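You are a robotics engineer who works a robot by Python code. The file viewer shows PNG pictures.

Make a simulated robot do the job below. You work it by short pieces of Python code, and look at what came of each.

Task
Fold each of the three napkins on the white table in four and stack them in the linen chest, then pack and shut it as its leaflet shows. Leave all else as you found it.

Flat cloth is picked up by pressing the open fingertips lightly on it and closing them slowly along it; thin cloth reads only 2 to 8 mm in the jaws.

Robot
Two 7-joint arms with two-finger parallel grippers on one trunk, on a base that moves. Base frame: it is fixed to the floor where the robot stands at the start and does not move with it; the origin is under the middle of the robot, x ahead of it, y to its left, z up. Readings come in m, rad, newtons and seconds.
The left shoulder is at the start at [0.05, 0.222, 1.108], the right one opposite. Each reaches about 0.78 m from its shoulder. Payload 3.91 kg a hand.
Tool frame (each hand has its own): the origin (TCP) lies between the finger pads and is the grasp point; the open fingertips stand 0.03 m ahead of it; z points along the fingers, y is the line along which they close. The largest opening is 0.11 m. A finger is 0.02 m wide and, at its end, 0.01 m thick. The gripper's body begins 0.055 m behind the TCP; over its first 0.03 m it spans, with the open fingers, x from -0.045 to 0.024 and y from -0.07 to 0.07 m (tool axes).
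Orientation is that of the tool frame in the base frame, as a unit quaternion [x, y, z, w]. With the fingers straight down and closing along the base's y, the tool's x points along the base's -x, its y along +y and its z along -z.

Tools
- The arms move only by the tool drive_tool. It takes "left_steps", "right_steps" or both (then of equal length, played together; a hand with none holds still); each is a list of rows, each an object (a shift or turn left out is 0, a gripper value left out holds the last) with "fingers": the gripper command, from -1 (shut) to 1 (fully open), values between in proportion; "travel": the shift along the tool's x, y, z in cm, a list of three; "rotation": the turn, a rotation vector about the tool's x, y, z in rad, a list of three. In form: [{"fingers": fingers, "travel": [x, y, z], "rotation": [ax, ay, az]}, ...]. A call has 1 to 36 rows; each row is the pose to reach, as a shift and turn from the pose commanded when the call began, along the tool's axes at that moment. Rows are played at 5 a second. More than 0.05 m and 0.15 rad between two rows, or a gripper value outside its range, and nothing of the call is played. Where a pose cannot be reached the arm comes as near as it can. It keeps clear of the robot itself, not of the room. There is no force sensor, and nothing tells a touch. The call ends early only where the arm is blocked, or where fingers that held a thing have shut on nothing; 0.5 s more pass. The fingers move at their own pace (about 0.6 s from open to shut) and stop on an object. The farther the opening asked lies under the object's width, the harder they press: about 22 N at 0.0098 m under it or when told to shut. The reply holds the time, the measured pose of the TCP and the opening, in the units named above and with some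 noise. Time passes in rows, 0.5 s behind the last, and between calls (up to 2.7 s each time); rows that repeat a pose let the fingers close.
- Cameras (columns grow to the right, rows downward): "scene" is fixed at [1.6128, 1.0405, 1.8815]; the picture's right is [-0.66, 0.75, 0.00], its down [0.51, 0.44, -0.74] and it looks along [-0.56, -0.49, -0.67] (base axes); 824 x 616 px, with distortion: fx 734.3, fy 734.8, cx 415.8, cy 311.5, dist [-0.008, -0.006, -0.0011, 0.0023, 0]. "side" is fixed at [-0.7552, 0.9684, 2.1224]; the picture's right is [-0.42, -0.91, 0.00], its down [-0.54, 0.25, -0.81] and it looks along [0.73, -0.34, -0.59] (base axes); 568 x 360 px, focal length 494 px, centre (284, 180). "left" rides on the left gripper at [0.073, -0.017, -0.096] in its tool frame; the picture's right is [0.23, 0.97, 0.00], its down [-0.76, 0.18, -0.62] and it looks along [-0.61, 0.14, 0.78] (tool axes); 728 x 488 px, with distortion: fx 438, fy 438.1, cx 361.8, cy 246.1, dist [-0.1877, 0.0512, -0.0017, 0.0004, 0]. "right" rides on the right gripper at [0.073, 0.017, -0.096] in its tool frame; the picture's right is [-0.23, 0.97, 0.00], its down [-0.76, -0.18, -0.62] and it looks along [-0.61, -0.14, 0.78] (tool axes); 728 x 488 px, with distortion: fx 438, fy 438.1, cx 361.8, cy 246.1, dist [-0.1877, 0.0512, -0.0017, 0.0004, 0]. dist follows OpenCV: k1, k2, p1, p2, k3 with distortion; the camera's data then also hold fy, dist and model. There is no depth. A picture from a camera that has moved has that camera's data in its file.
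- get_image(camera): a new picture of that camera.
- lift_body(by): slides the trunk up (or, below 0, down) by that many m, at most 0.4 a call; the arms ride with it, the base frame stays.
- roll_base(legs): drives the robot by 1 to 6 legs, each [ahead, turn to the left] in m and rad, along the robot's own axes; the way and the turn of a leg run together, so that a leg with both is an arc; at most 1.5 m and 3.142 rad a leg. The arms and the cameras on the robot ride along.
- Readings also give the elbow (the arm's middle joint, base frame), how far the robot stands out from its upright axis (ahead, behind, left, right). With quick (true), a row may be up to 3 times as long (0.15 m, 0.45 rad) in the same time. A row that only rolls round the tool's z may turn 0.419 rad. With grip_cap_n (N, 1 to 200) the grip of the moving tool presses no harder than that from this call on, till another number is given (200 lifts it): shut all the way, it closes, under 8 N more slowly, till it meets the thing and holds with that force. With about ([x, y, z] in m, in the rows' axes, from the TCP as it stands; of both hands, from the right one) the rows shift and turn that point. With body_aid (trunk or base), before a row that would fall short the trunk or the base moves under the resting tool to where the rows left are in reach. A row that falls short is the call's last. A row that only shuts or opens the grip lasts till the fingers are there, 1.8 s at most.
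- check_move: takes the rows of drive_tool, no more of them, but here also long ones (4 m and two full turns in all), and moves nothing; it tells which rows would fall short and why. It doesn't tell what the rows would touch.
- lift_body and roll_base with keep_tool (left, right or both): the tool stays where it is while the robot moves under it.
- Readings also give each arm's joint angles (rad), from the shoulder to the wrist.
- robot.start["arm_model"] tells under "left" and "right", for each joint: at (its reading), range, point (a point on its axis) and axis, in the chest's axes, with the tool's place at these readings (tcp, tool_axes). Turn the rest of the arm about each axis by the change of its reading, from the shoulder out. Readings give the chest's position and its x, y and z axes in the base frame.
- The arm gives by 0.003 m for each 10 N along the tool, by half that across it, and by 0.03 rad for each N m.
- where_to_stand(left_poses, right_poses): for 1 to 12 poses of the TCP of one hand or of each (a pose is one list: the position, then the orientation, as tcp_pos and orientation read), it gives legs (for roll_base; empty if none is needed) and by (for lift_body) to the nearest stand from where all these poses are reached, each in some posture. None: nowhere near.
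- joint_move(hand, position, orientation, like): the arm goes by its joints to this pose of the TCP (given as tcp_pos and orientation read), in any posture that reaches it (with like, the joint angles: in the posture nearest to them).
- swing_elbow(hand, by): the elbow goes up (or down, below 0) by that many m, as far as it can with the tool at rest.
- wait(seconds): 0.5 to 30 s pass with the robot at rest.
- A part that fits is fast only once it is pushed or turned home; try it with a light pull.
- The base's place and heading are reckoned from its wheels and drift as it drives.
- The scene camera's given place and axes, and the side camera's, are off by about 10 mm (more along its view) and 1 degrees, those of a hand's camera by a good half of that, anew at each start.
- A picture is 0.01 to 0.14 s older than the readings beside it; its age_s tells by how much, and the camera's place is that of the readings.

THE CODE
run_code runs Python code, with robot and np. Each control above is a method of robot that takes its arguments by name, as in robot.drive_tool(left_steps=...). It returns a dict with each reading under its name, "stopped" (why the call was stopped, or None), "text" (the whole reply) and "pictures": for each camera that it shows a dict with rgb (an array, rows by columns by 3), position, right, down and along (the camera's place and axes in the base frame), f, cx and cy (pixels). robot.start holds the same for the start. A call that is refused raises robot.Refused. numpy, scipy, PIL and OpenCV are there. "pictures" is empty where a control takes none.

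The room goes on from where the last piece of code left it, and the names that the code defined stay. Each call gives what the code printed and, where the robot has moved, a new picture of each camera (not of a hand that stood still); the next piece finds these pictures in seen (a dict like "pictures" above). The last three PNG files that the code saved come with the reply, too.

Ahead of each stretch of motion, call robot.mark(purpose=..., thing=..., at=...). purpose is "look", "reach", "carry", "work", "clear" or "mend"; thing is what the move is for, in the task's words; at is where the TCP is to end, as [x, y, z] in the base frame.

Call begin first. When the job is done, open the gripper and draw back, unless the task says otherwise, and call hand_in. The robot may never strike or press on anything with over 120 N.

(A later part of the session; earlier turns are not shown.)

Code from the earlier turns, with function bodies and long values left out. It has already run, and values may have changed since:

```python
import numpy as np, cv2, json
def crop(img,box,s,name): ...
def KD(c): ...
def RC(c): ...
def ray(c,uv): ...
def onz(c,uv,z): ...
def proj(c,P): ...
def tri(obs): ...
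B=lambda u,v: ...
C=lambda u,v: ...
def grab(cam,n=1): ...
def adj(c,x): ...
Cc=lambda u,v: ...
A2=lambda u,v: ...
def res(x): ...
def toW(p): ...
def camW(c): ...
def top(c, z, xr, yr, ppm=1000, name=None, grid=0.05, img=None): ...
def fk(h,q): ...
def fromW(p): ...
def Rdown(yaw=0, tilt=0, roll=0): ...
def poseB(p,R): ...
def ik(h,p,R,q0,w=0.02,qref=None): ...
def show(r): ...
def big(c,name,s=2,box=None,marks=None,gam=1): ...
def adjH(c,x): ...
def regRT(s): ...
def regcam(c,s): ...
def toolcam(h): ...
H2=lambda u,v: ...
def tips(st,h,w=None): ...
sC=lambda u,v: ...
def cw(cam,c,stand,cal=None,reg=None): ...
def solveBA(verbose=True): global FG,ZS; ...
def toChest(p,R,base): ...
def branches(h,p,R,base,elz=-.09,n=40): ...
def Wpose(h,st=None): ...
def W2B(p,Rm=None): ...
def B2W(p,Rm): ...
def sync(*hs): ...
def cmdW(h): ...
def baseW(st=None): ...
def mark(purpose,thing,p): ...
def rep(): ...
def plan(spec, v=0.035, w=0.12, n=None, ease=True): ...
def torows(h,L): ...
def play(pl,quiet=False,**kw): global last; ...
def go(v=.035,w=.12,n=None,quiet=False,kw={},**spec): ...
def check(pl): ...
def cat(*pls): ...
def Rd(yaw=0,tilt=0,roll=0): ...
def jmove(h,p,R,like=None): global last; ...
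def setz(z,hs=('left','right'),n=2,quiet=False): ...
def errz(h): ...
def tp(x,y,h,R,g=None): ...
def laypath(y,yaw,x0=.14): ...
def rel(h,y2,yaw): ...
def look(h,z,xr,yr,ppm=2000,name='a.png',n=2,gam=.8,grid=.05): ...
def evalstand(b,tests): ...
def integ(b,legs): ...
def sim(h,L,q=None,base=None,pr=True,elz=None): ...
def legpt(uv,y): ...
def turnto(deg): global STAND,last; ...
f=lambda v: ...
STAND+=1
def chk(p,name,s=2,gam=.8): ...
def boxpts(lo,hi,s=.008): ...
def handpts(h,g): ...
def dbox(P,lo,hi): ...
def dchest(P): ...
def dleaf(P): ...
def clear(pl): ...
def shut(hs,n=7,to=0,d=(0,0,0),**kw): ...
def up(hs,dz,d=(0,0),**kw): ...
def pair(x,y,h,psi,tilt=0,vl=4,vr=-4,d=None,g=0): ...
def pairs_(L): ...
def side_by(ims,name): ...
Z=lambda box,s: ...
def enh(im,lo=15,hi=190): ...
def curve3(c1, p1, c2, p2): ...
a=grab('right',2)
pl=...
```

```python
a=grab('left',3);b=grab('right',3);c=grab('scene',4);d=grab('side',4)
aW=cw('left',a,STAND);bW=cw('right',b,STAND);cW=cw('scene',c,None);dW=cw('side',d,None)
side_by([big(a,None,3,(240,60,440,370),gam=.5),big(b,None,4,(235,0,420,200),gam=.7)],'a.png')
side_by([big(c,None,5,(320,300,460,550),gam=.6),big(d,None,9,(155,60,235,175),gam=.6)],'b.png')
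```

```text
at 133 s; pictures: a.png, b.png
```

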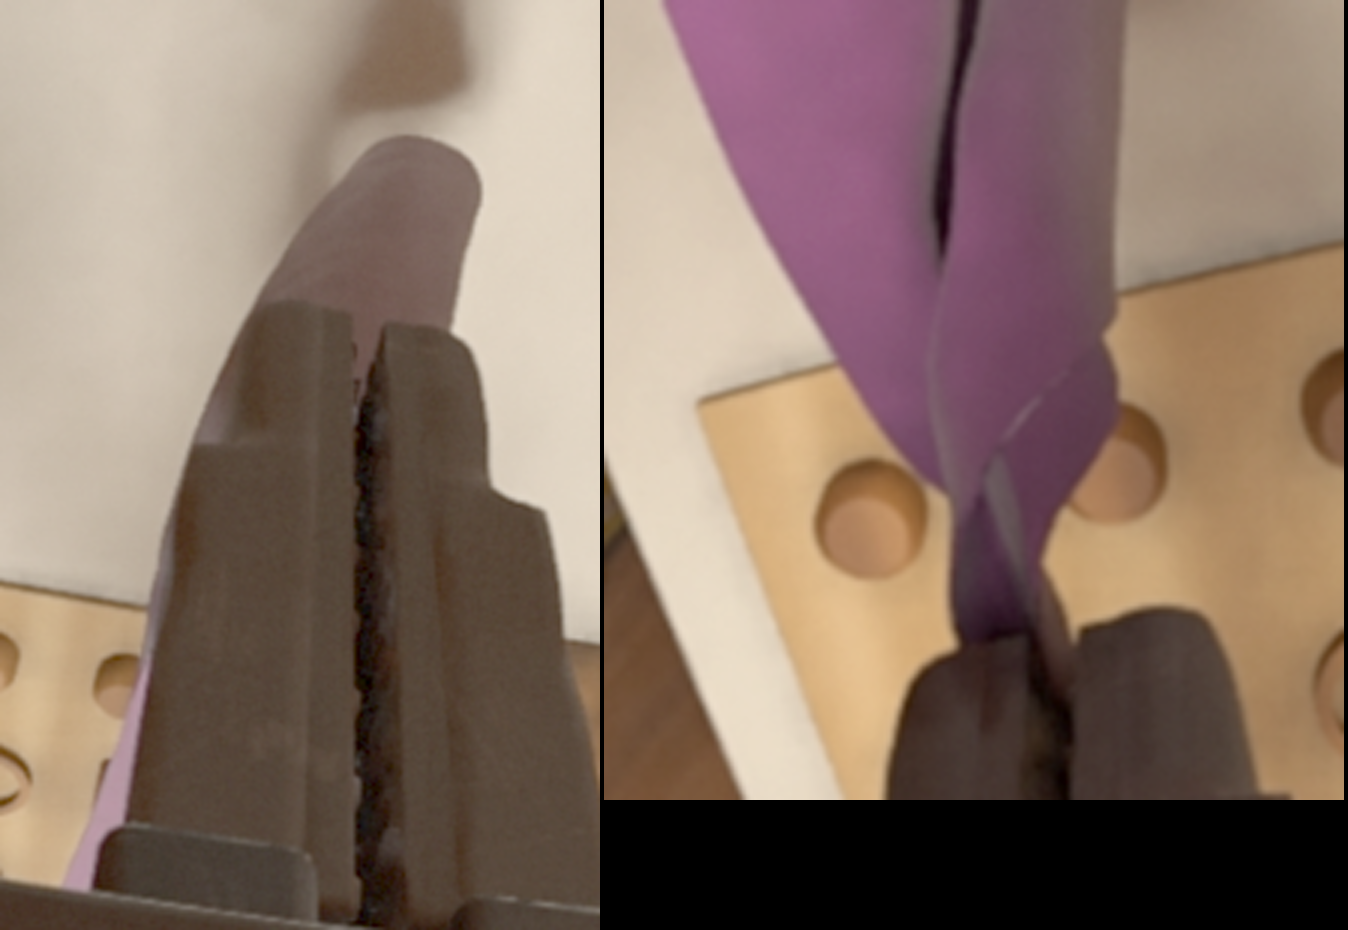

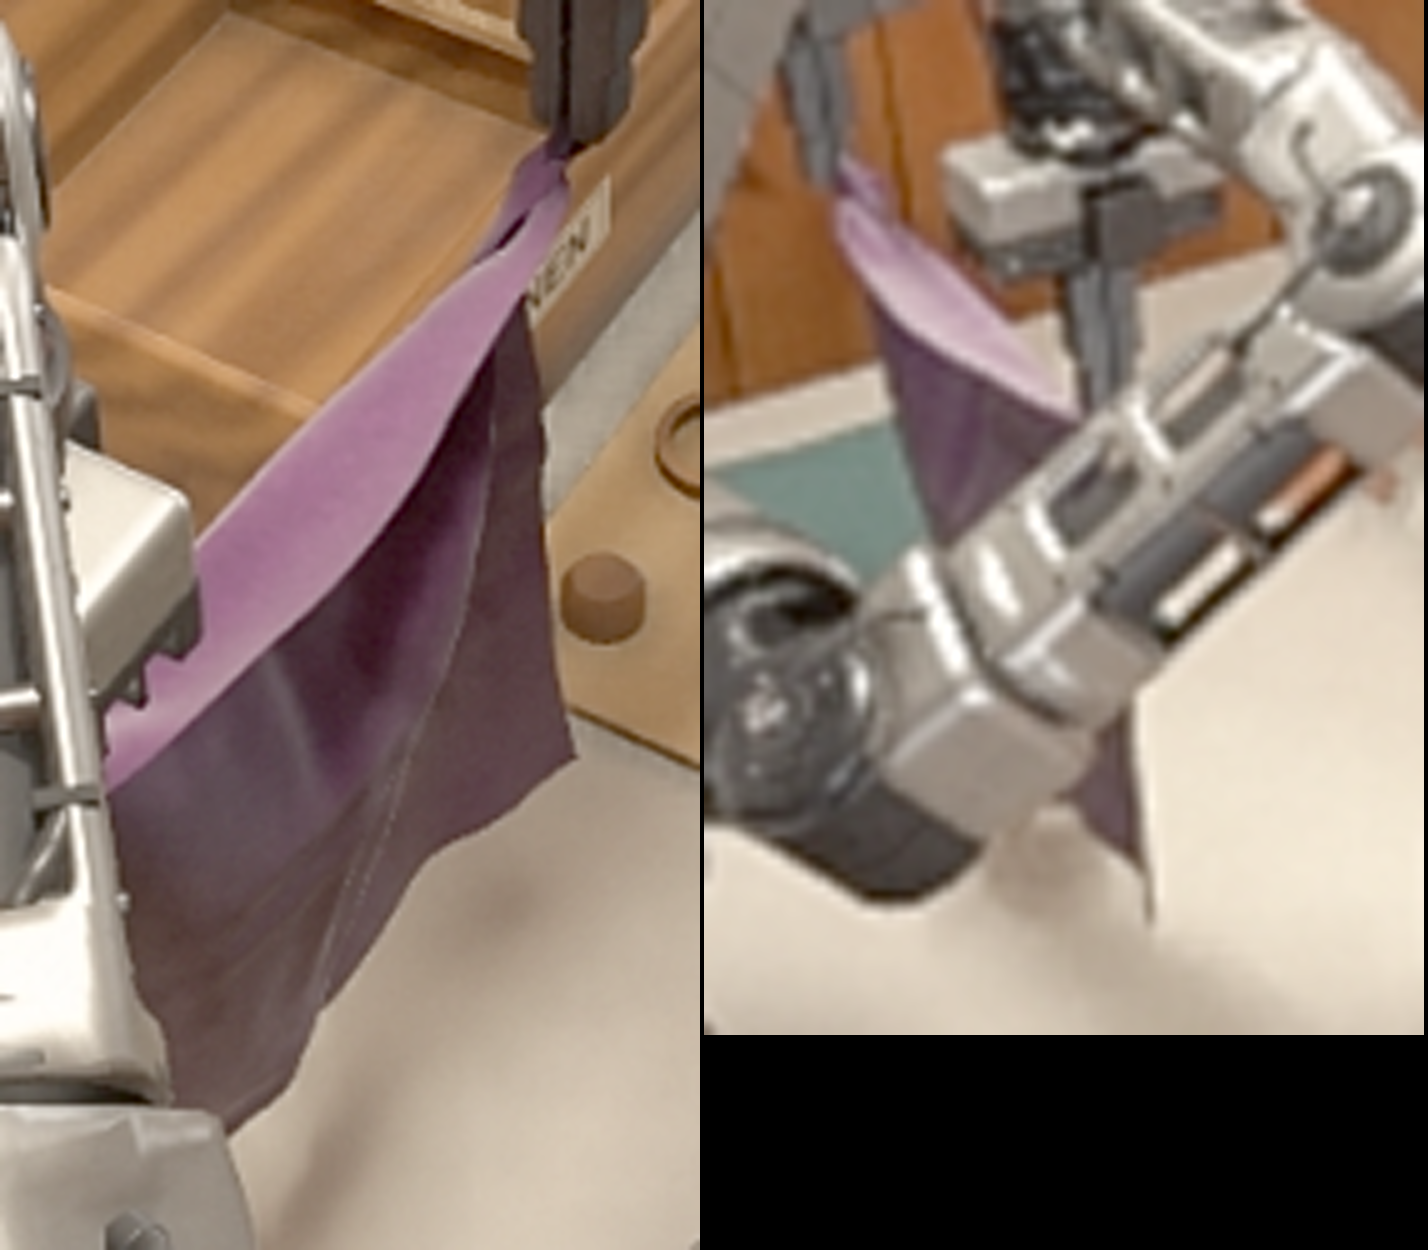

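```python
go(v=.015,right=[tp(.165,.715,.375,Rd(-90))],left=[tp(.165,1.043,.375,Rd(-90))])
def views():
    global a,b,c,d,aW,bW,cW,dW
    a=grab('left',3);b=grab('right',3);c=grab('scene',4);d=grab('side',4)
    aW=cw('left',a,STAND);bW=cw('right',b,STAND);cW=cw('scene',c,None);dW=cw('side',d,None)
views()
side_by([big(a,None,3,(240,0,440,370),gam=.5),big(b,None,4,(235,0,420,200),gam=.7)],'a.png')
side_by([big(c,None,5,(320,300,460,580),gam=.6),big(d,None,9,(155,60,235,175),gam=.6)],'b.png')
```

```text
left p [0.165  1.0418 1.2051] err mm [ 0.  -1.2  0.1] rot [-0.006  0.001  0.001] open 0.0019 q [ 2.4   1.08 -1.77  1.96  2.15 -1.9  -0.76] el [-0.03  1.23  1.29]
right p [0.1655 0.7159 1.2053] err mm [0.5 0.9 0.3] rot [ 0.01   0.001 -0.005] open 0.0022 q [ 2.28  0.48 -1.53  1.95 -0.85  1.66  0.08] el [0.17 0.43 1.36]
base [-0.1275  0.7327  1.1768  0.1332] stopped None {"left joints allow a turn about the tool's z of": [2.269, -4.014], "right joints allow a turn about the tool's z of": [3.491, -3.316]}
at 137 s; pictures: scene, right, left, side, a.png, b.png
```

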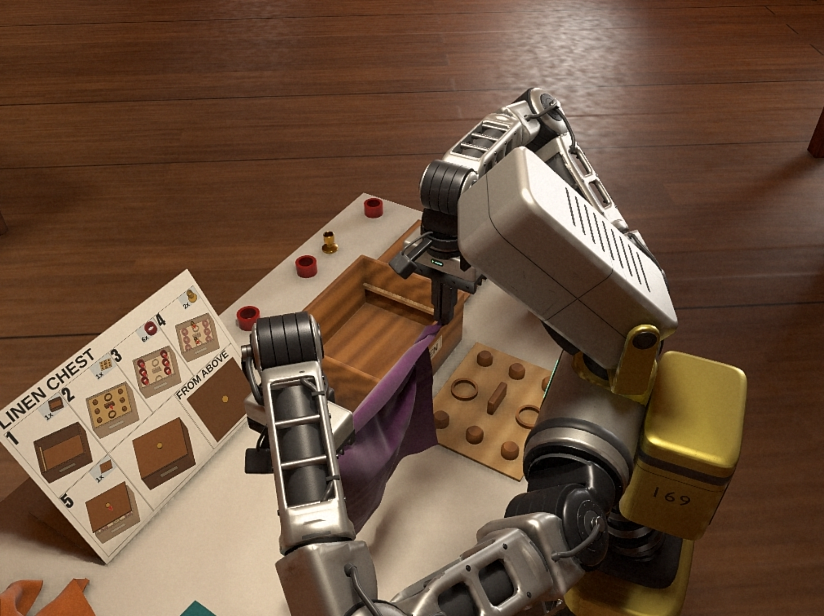

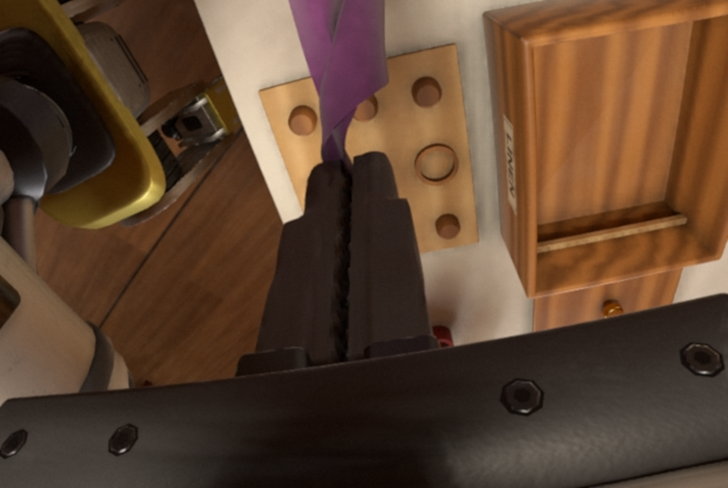

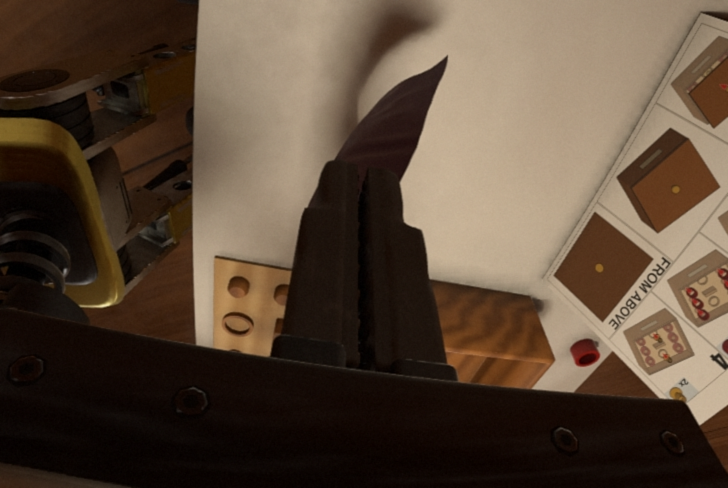

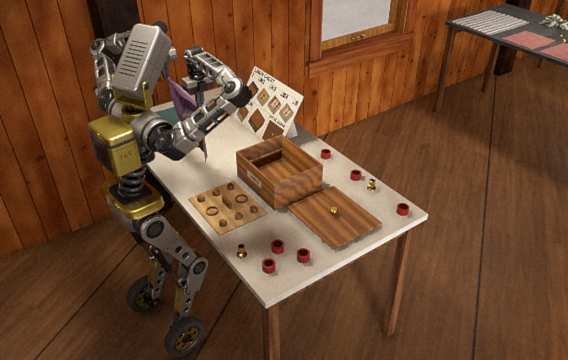

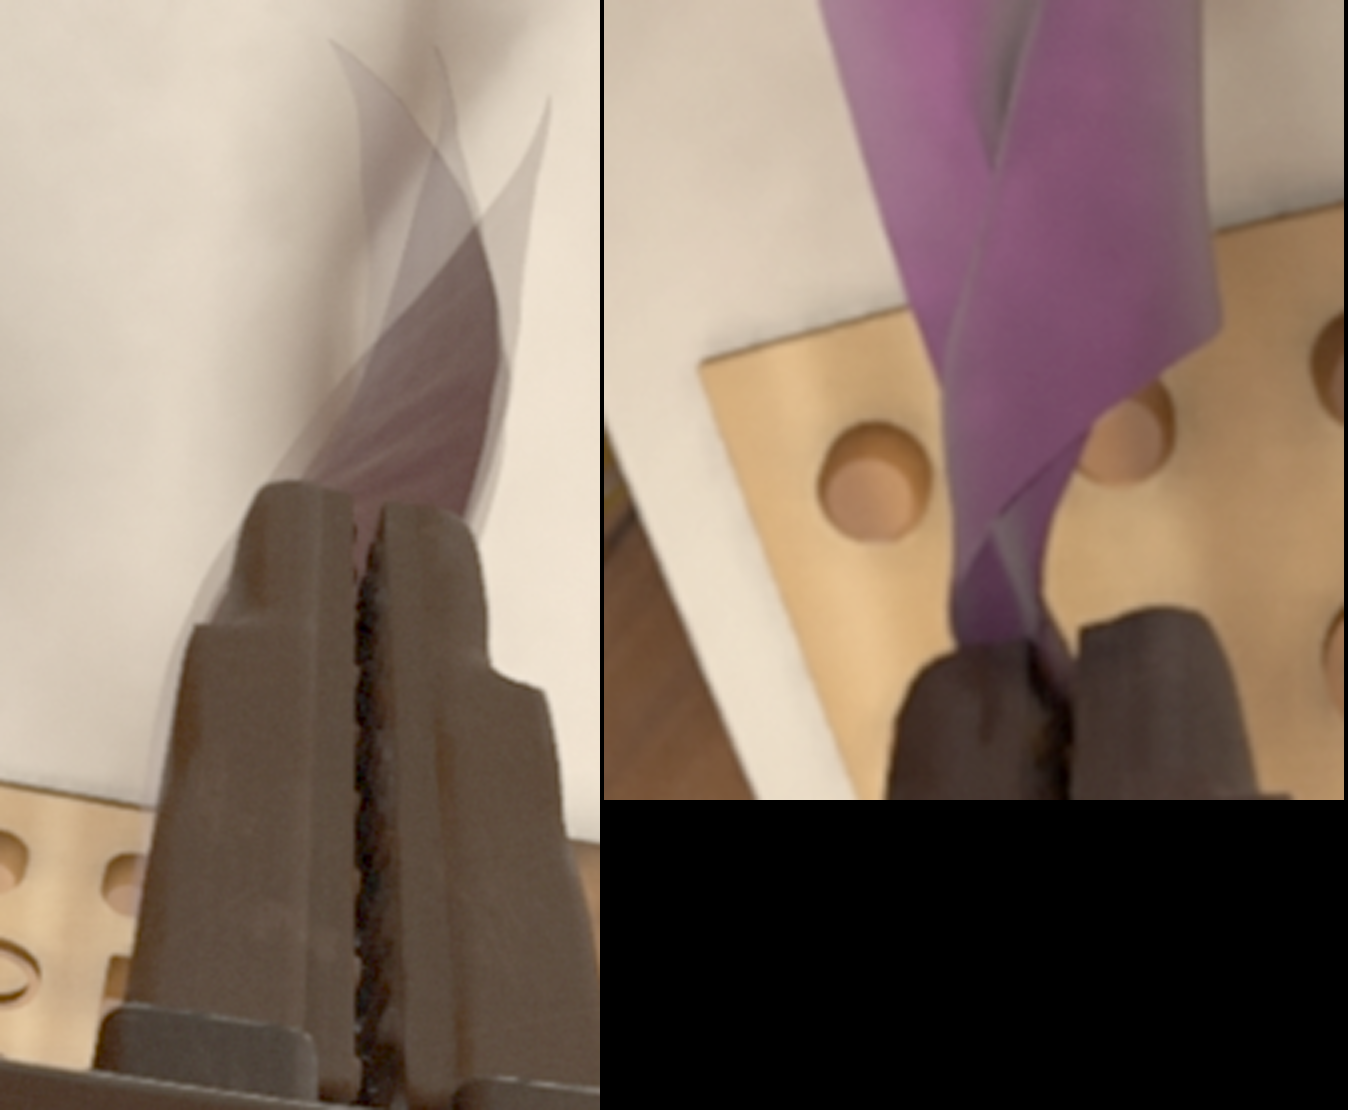

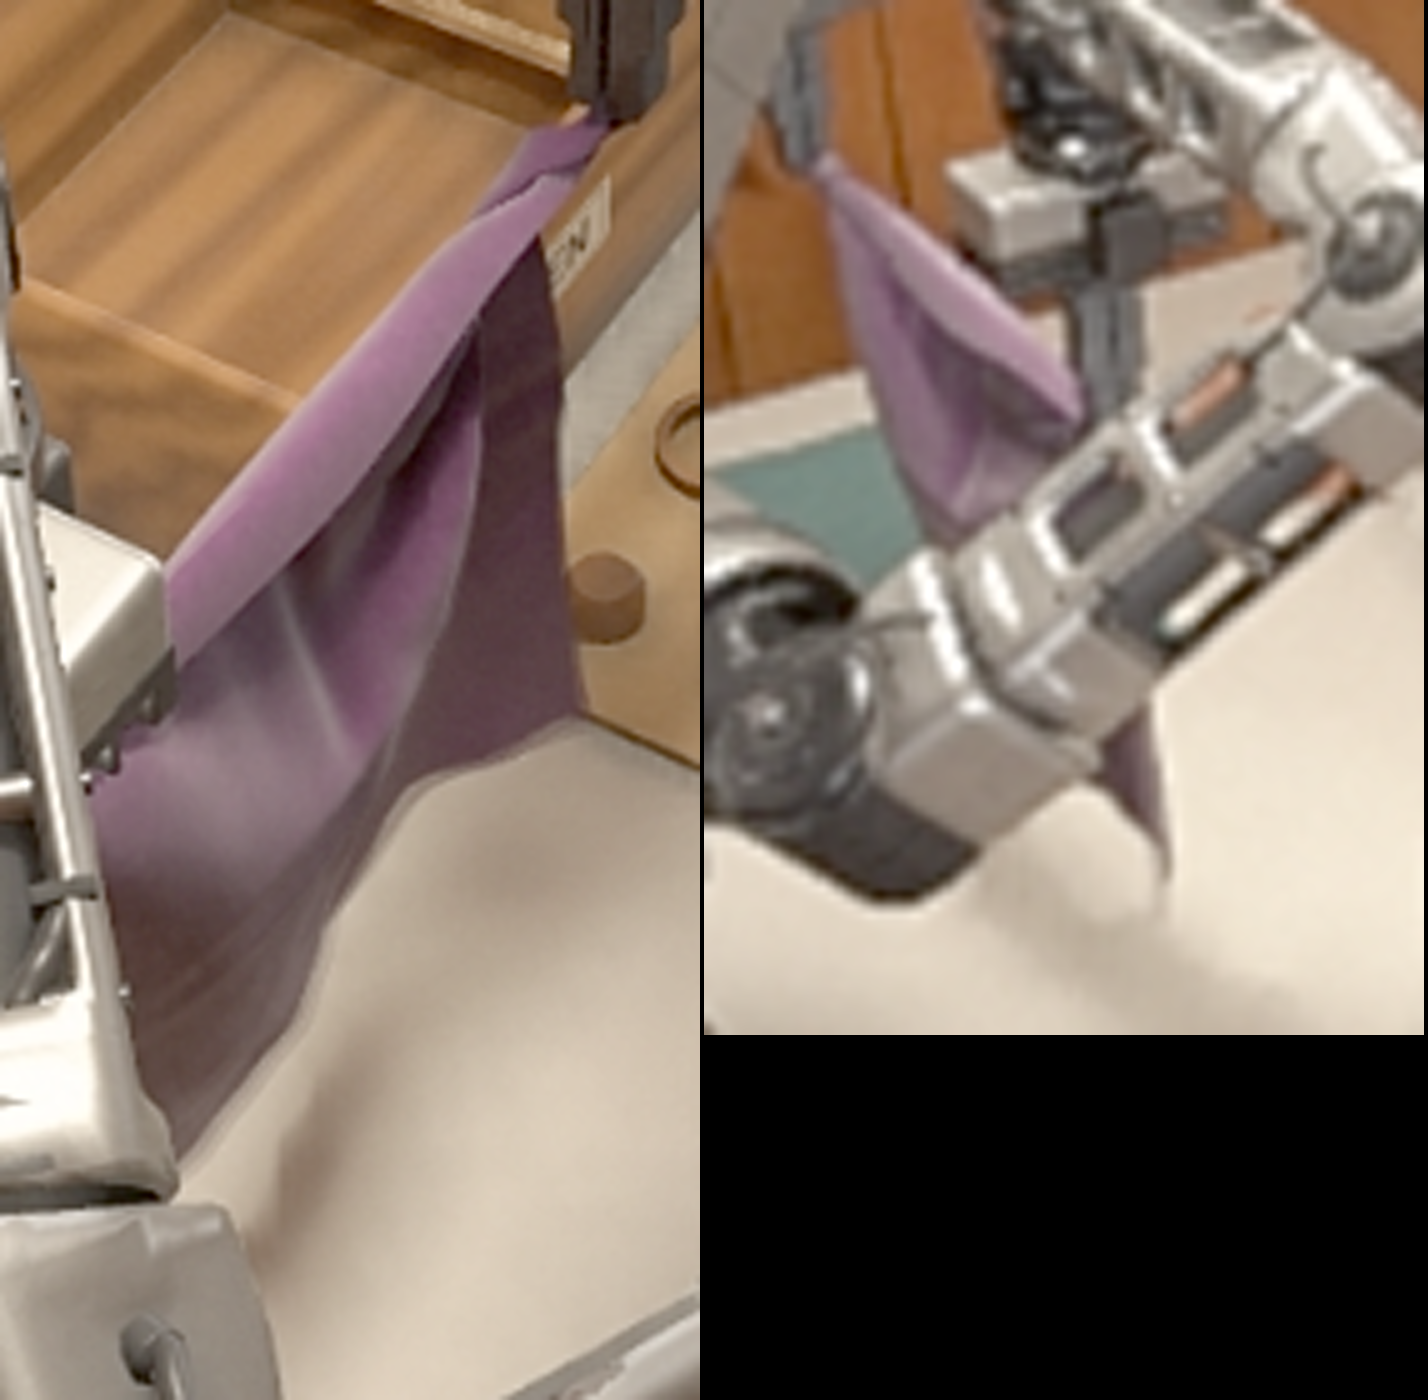

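```python
def two(L,yr,yl,yaw=-90): return dict(right=[tp(x,yr,h,Rd(yaw,t),0) for x,h,t in L],left=[tp(x,yl,h,Rd(-90,t),0) for x,h,t in L])
pl=plan(two([(.30,.38,6),(.425,.365,14)],.732,1.051),v=.03);check(pl);clear(pl)
mark('mend','purple napkin',(.09,.732,.85));play(pl,quiet=True)
pl=plan(two([(.41,.335,12),(.345,.27,4),(.24,.165,-8),(.135,.065,-20),(.08,.022,-28)],.732,1.051),v=.022);check(pl);clear(pl);play(pl)
```

```text
10 every row is in reach
{'hh': (0.1694, 5), 'ch': (0.2329, 9), 'leaf': (0.2688, 9), 'zmin': (1.1626, 9)}
23 every row is in reach
{'hh': (0.1694, 1), 'ch': (0.0413, 16), 'leaf': (0.2678, 0), 'zmin': (0.8173, 22)}
left p [0.0939 1.0507 0.8488] err mm [-0.1 -0.3  0.3] rot [-0.003 -0.003  0.001] open 0.0019 q [ 1.58  1.07 -2.17  2.02  1.67 -1.37 -0.81] el [0.01 1.23 1.17]
right p [0.0938 0.7321 0.8489] err mm [-0.3  0.1  0.4] rot [ 0.004  0.    -0.004] open 0.0022 q [ 1.43  0.35 -2.    1.99 -1.38  1.1   0.08] el [0.24 0.47 1.13]
base [-0.1276  0.7325  1.1777  0.1332] stopped None {"left joints allow a turn about the tool's z of": [2.094, -3.84], "right joints allow a turn about the tool's z of": [3.491, -2.967]}
at 146 s; pictures: scene, right, left, side
```

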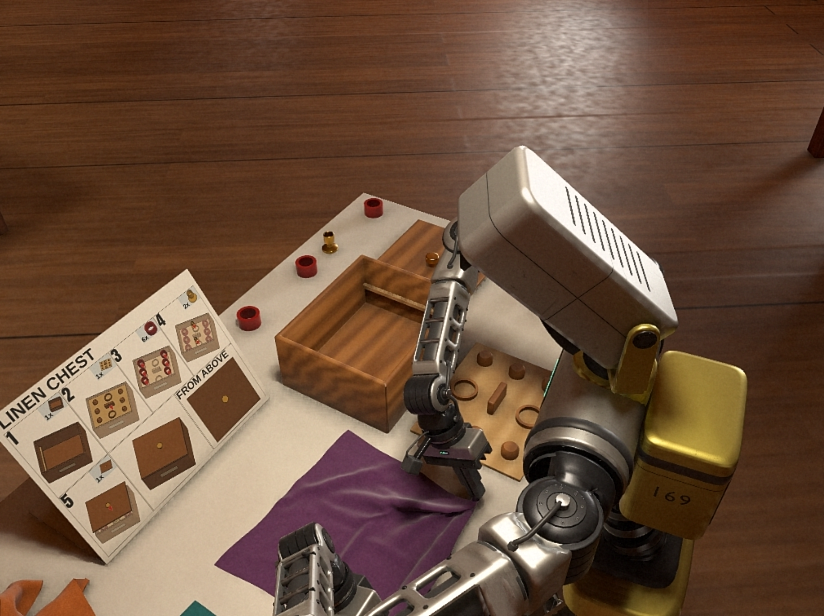

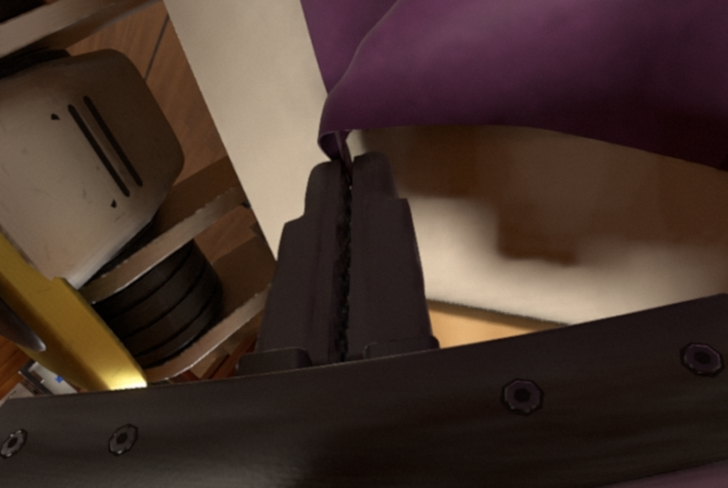

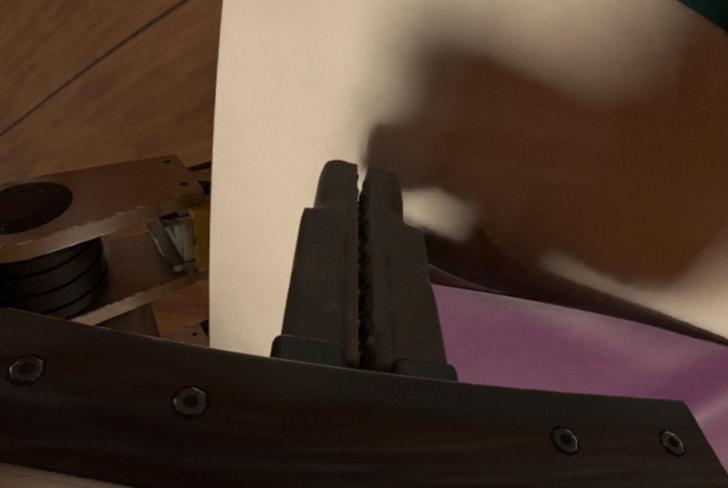

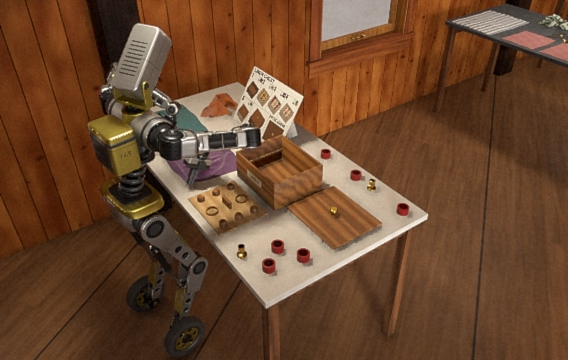

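```python
mark('mend','purple napkin',(.22,.73,1.0))
pr,Rr=cmdW('right');pL,RL=cmdW('left')
pl=plan(dict(right=[(pr+[-.004,-.002,.002],Rr,.03),(pr+[-.008,-.015,.03],Rr,.04),((.14,.71,.95),Rd(-90,-12),.05),((.21,.72,1.0),Rd(-90),.06)],
 left=[(pL+[-.004,.002,.002],RL,.03),(pL+[-.008,.015,.03],RL,.04),((.14,1.07,.96),Rd(-90,-12),.08),((.21,1.075,1.03),Rd(-90),.11)]),v=[.003,.02,.035,.035]);clear(pl);play(pl)
look('left',.803,(0,.45),(.68,1.12),name='a.png');look('scene',.803,(0,.45),(.68,1.12),name='b.png');
```

```text
{'hh': (0.1699, 0), 'ch': (0.0621, 9), 'leaf': (0.3322, 9), 'zmin': (0.8126, 1)}
left p [0.21   1.0748 1.0302] err mm [ 0.  -0.2  0.2] rot [0.004 0.002 0.003] open 0.1099 q [ 2.    1.19 -1.92  2.04  1.73 -1.55 -0.88] el [-0.02  1.24  1.22]
right p [0.2096 0.7198 1.0007] err mm [-0.4 -0.2  0.7] rot [ 0.     0.002 -0.001] open 0.0581 q [ 1.88  0.47 -1.83  2.1  -1.39  1.33  0.14] el [0.23 0.44 1.25]
base [-0.1275  0.7327  1.1768  0.1332] stopped None {"left joints allow a turn about the tool's z of": [2.094, -3.84], "right joints allow a turn about the tool's z of": [3.491, -3.142]}
at 149 s; pictures: scene, right, left, side, a.png, b.png
```

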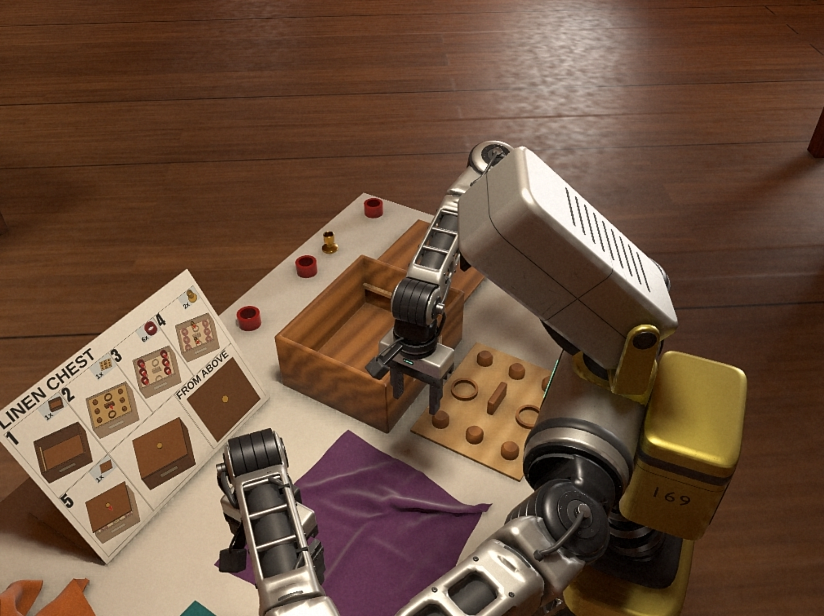

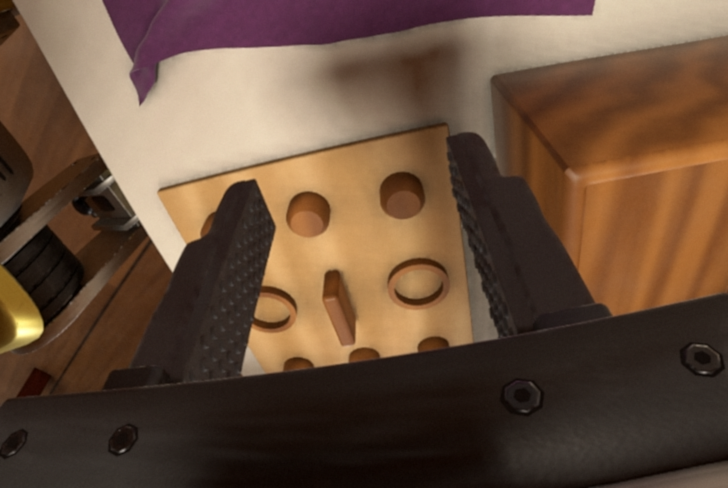

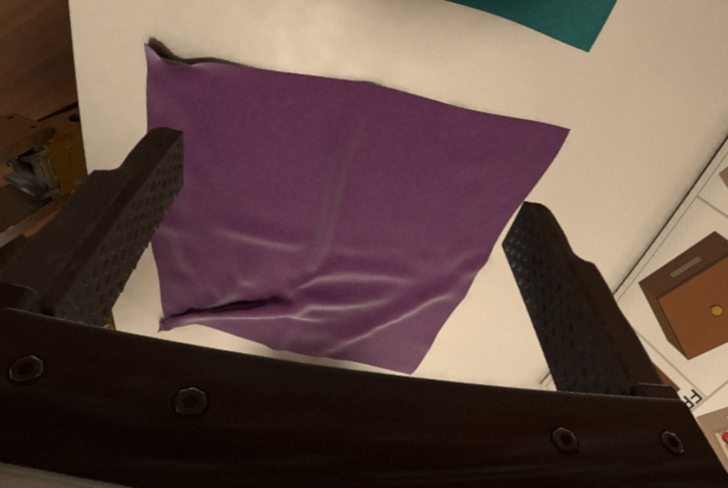

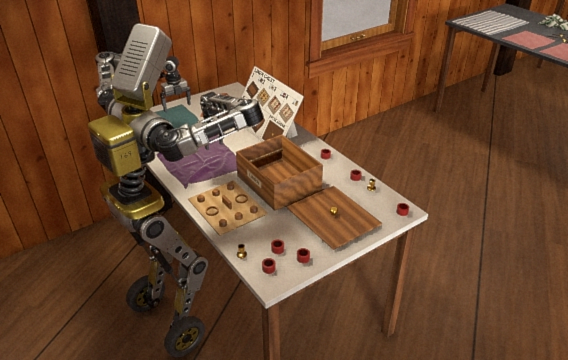

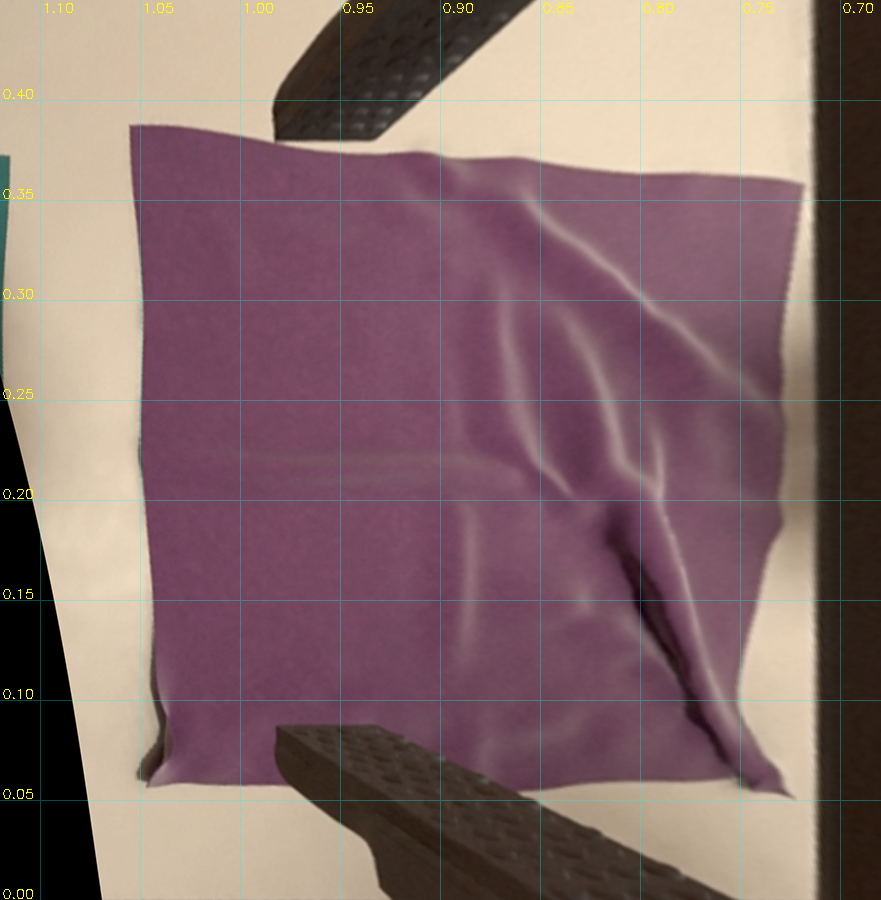

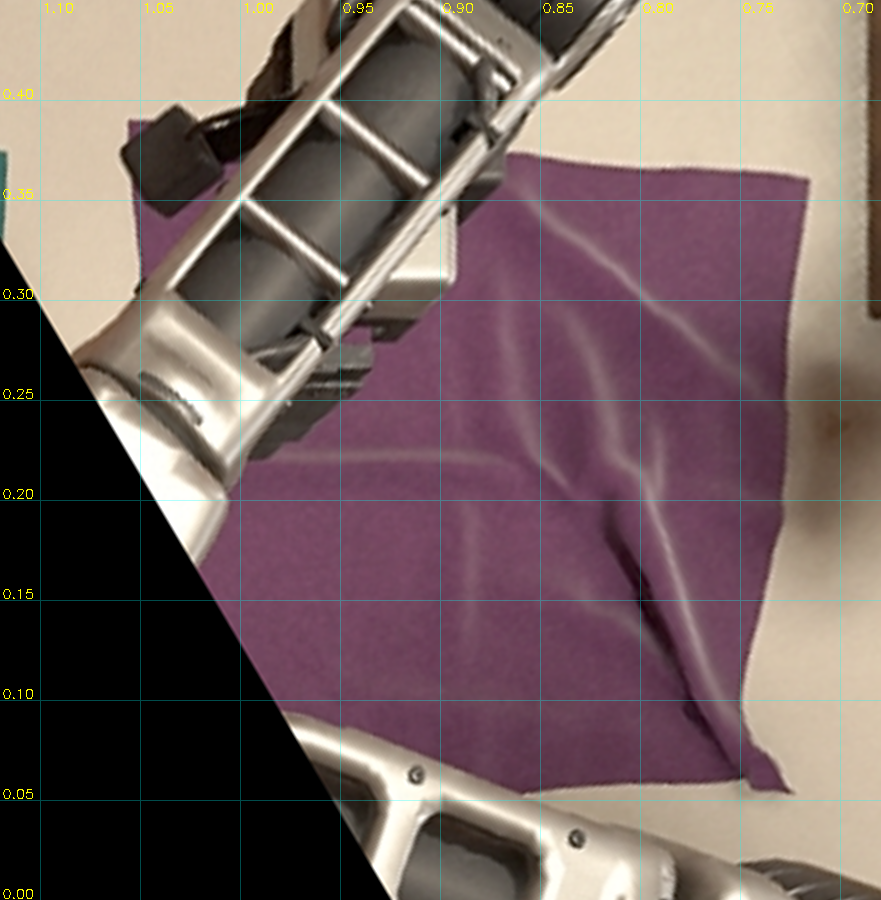

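```python
def pinch1(pr,pl_,thing,w=.045,purpose='reach'):
    yw=np.degrees(np.arctan2(-(pl_[0]-pr[0]),pl_[1]-pr[1]))
    pl=plan(dict(right=[tp(*pr,.04,Rd(-90+yw),w),tp(*pr,-.0008,Rd(-90+yw),w)],left=[tp(*pl_,.04,Rd(-90+yw),w),tp(*pl_,-.0008,Rd(-90+yw),w)]),v=[.035,.012]);clear(pl)
    mark(purpose,thing,pl['right'][-1][0]);play(pl)
    mark('work',thing,pl['right'][-1][0]);shut(['left','right'],7,d=(0,.009,.0006))
pinch1((.204,.757),(.221,1.022),'purple napkin',purpose='mend')
```

```text
{'hh': (0.116, 9), 'ch': (0.032, 4), 'leaf': (0.2571, 9), 'zmin': (0.7992, 9)}
left p [0.2202 1.0219 0.831 ] err mm [-0.8 -0.1  1.8] rot [ 0.003 -0.005  0.003] open 0.0451 q [ 1.55  0.92 -2.09  1.92  1.35 -1.07 -0.7 ] el [0.05 1.21 1.16]
right p [0.2032 0.7574 0.8313] err mm [-0.8  0.4  2.1] rot [-0.004  0.001  0.002] open 0.044 q [ 1.54  0.23 -2.08  1.87 -1.77  1.09  0.32] el [0.25 0.51 1.16]
base [-0.128   0.7324  1.1769  0.1332] stopped None {"left joints allow a turn about the tool's z of": [2.269, -3.665], "right joints allow a turn about the tool's z of": [2.793, -3.316]}
left p [0.2199 1.0302 0.831 ] err mm [-1.1 -0.8  1.2] rot [ 0.003 -0.004 -0.002] open 0.0022 q [ 1.55  0.94 -2.09  1.92  1.35 -1.07 -0.74] el [0.05 1.21 1.16]
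right p [0.2035 0.7657 0.8314] err mm [-0.5 -0.3  1.6] rot [-0.    -0.002  0.002] open 0.0019 q [ 1.54  0.2  -2.08  1.85 -1.76  1.09  0.32] el [0.25 0.52 1.16]
base [-0.1278  0.7325  1.177   0.1332] stopped None {"left joints allow a turn about the tool's z of": [2.269, -3.84], "right joints allow a turn about the tool's z of": [2.793, -3.316]}
at 153 s; pictures: scene, right, left, side
```

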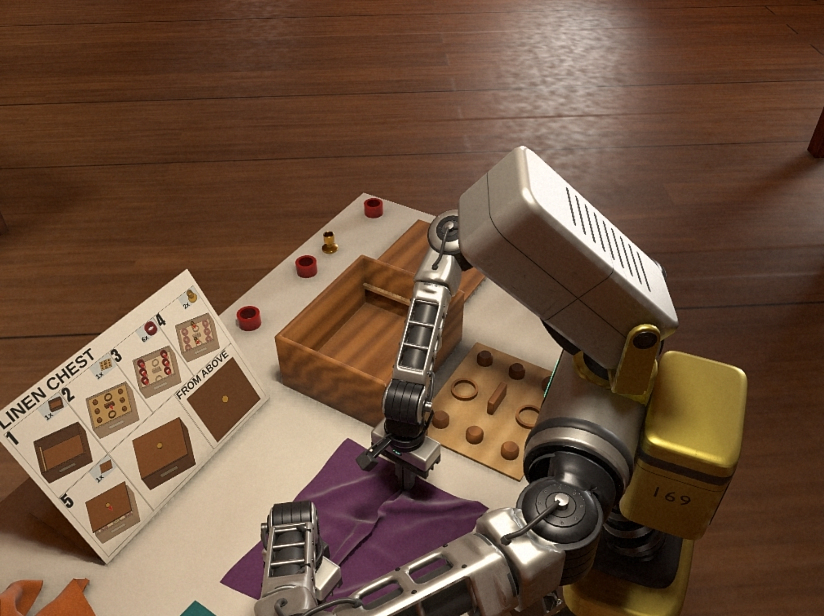

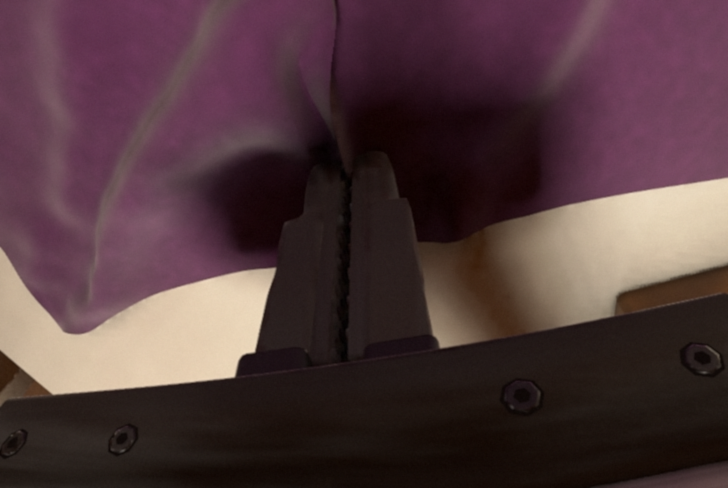

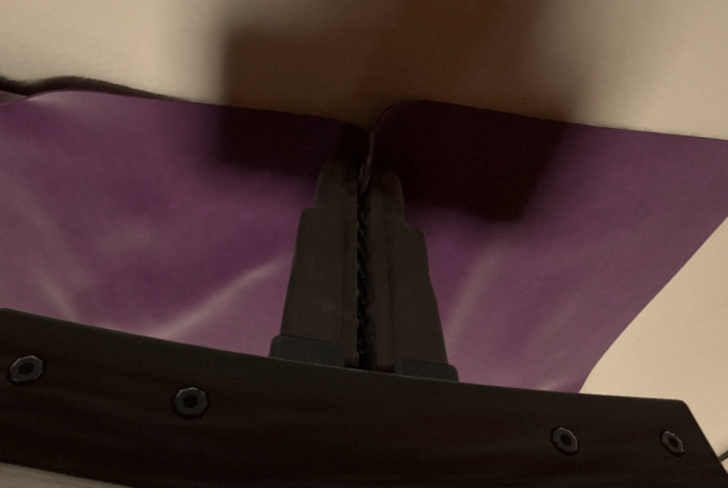

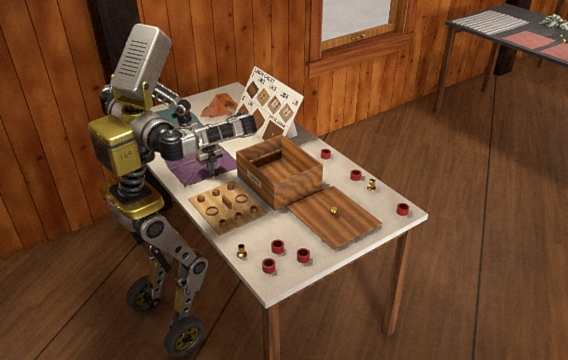

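```python
def fold1(yr,yl,x0,thing):
    pr=cmdW('right')[0];pL=cmdW('left')[0]
    pl=plan(dict(right=[tp(pr[0]-.008,pr[1]-.004,.04,Rd(-90),0),tp(x0,yr,.17,Rd(-90))],left=[tp(pL[0]-.012,pL[1]-.002,.04,Rd(-90),0),tp(x0,yl,.17,Rd(-90))]),v=[.02,.028]);clear(pl)
    mark('work',thing,pl['right'][-1][0]);play(pl,quiet=True)
    L=lambda y:[tp(x0+.045,y,.132,Rd(-90,-5)),tp(x0+.105,y,.08,Rd(-90,-13)),tp(x0+.155,y,.036,Rd(-90,-20)),tp(x0+.185,y,.015,Rd(-90,-24))]
    pl=plan(dict(right=L(yr),left=L(yl)),v=.02);clear(pl);mark('work',thing,pl['right'][-1][0]);play(pl)
fold1(.752,1.024,.125,'purple napkin')
```

```text
{'hh': (0.1164, 0), 'ch': (0.0398, 0), 'leaf': (0.2688, 0), 'zmin': (0.8085, 0)}
{'hh': (0.1224, 11), 'ch': (0.0226, 13), 'leaf': (0.1507, 13), 'zmin': (0.8109, 13)}
left p [0.321  1.0242 0.8425] err mm [-1.2  0.2  0.1] rot [-0.004 -0.004 -0.   ] open 0.0022 q [ 1.45  0.44 -1.98  0.99  1.9  -1.52 -1.22] el [0.15 1.11 1.14]
right p [0.3212 0.7528 0.8428] err mm [-1.   0.8  0.4] rot [ 0.001 -0.004  0.005] open 0.0019 q [ 1.39  0.16 -1.86  1.03 -1.21  1.44 -0.62] el [0.24 0.53 1.12]
base [-0.1277  0.7328  1.1772  0.1332] stopped None {"left joints allow a turn about the tool's z of": [1.745, -4.363], "right joints allow a turn about the tool's z of": [3.84, -2.269]}
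at 159 s; pictures: scene, right, left, side
```

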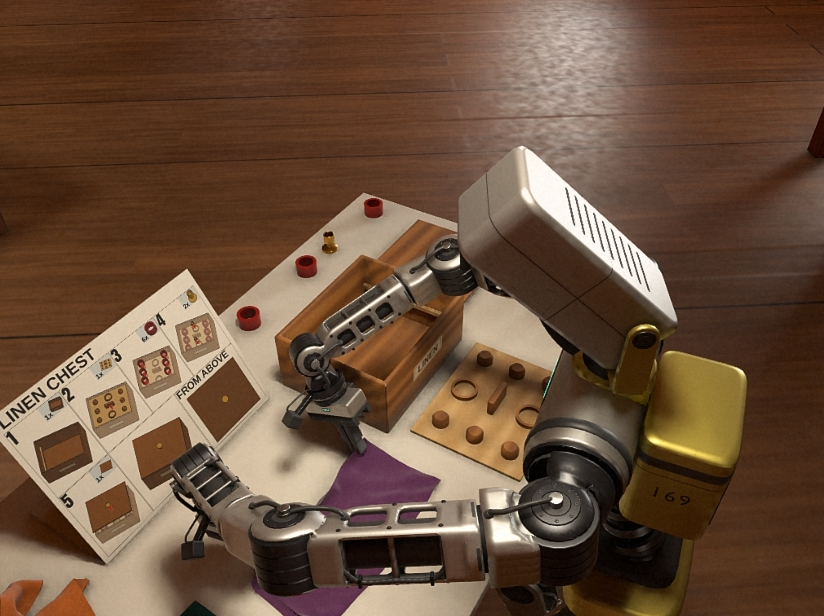

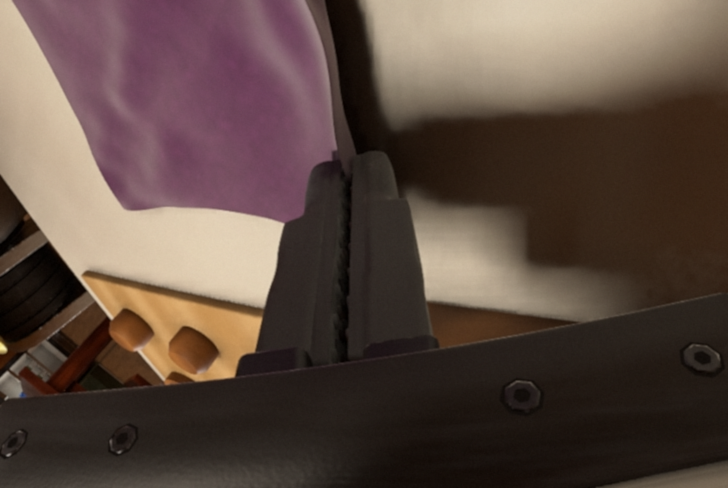

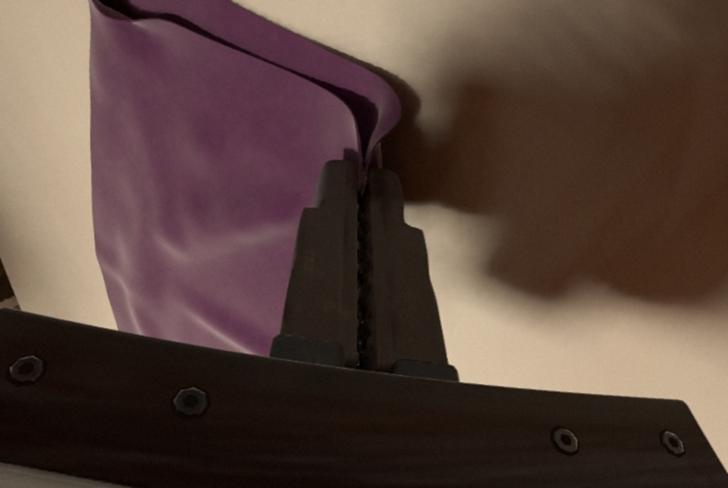

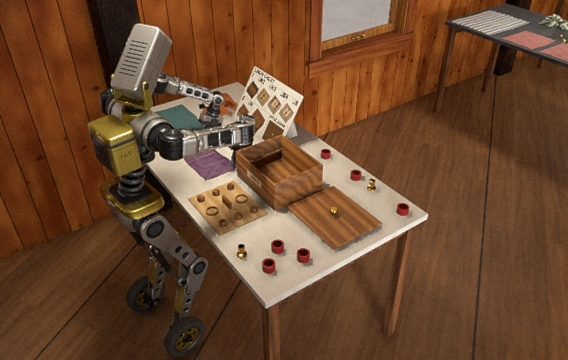

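```python
def release1(thing):
    pr,Rr=cmdW('right');pL,RL=cmdW('left')
    pl=plan(dict(right=[(pr+[.006,0,.003],Rr,.02),(pr+[.016,.002,.016],Rr,.035),(pr+[.02,.012,.07],Rd(-95,-18),.04),((.31,.78,.99),Rd(-140),.06)],
      left=[(pL+[.006,0,.003],RL,.02),(pL+[.016,0,.016],RL,.035),(pL+[.015,0,.07],Rd(-90,-18),.06),((.235,1.05,1.0),Rd(-90),.11)]),v=[.004,.008,.025,.04]);clear(pl)
    mark('clear',thing,pl['right'][-1][0]);play(pl)
release1('purple napkin')
look('left',.804,(.08,.40),(.68,1.12),2500,name='a.png');look('scene',.804,(.08,.40),(.68,1.12),2500,name='b.png');
```

```text
{'hh': (0.1102, 6), 'ch': (0.0228, 0), 'leaf': (0.1431, 3), 'zmin': (0.8098, 1)}
left p [0.2334 1.0503 1.0002] err mm [-1.6  0.3  0.2] rot [ 0.     0.    -0.003] open 0.1095 q [ 1.91  1.07 -1.94  1.99  1.69 -1.44 -0.83] el [0.01 1.23 1.22]
right p [0.3099 0.7795 0.9907] err mm [-0.1 -0.5  0.7] rot [ 0.002 -0.001  0.001] open 0.0585 q [ 1.85  0.23 -1.92  1.57 -1.29  1.3   0.69] el [0.24 0.51 1.25]
base [-0.1275  0.7327  1.1777  0.1332] stopped None {"left joints allow a turn about the tool's z of": [2.094, -3.84], "right joints allow a turn about the tool's z of": [2.618, -3.665]}
at 162 s; pictures: scene, right, left, side, a.png, b.png
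```

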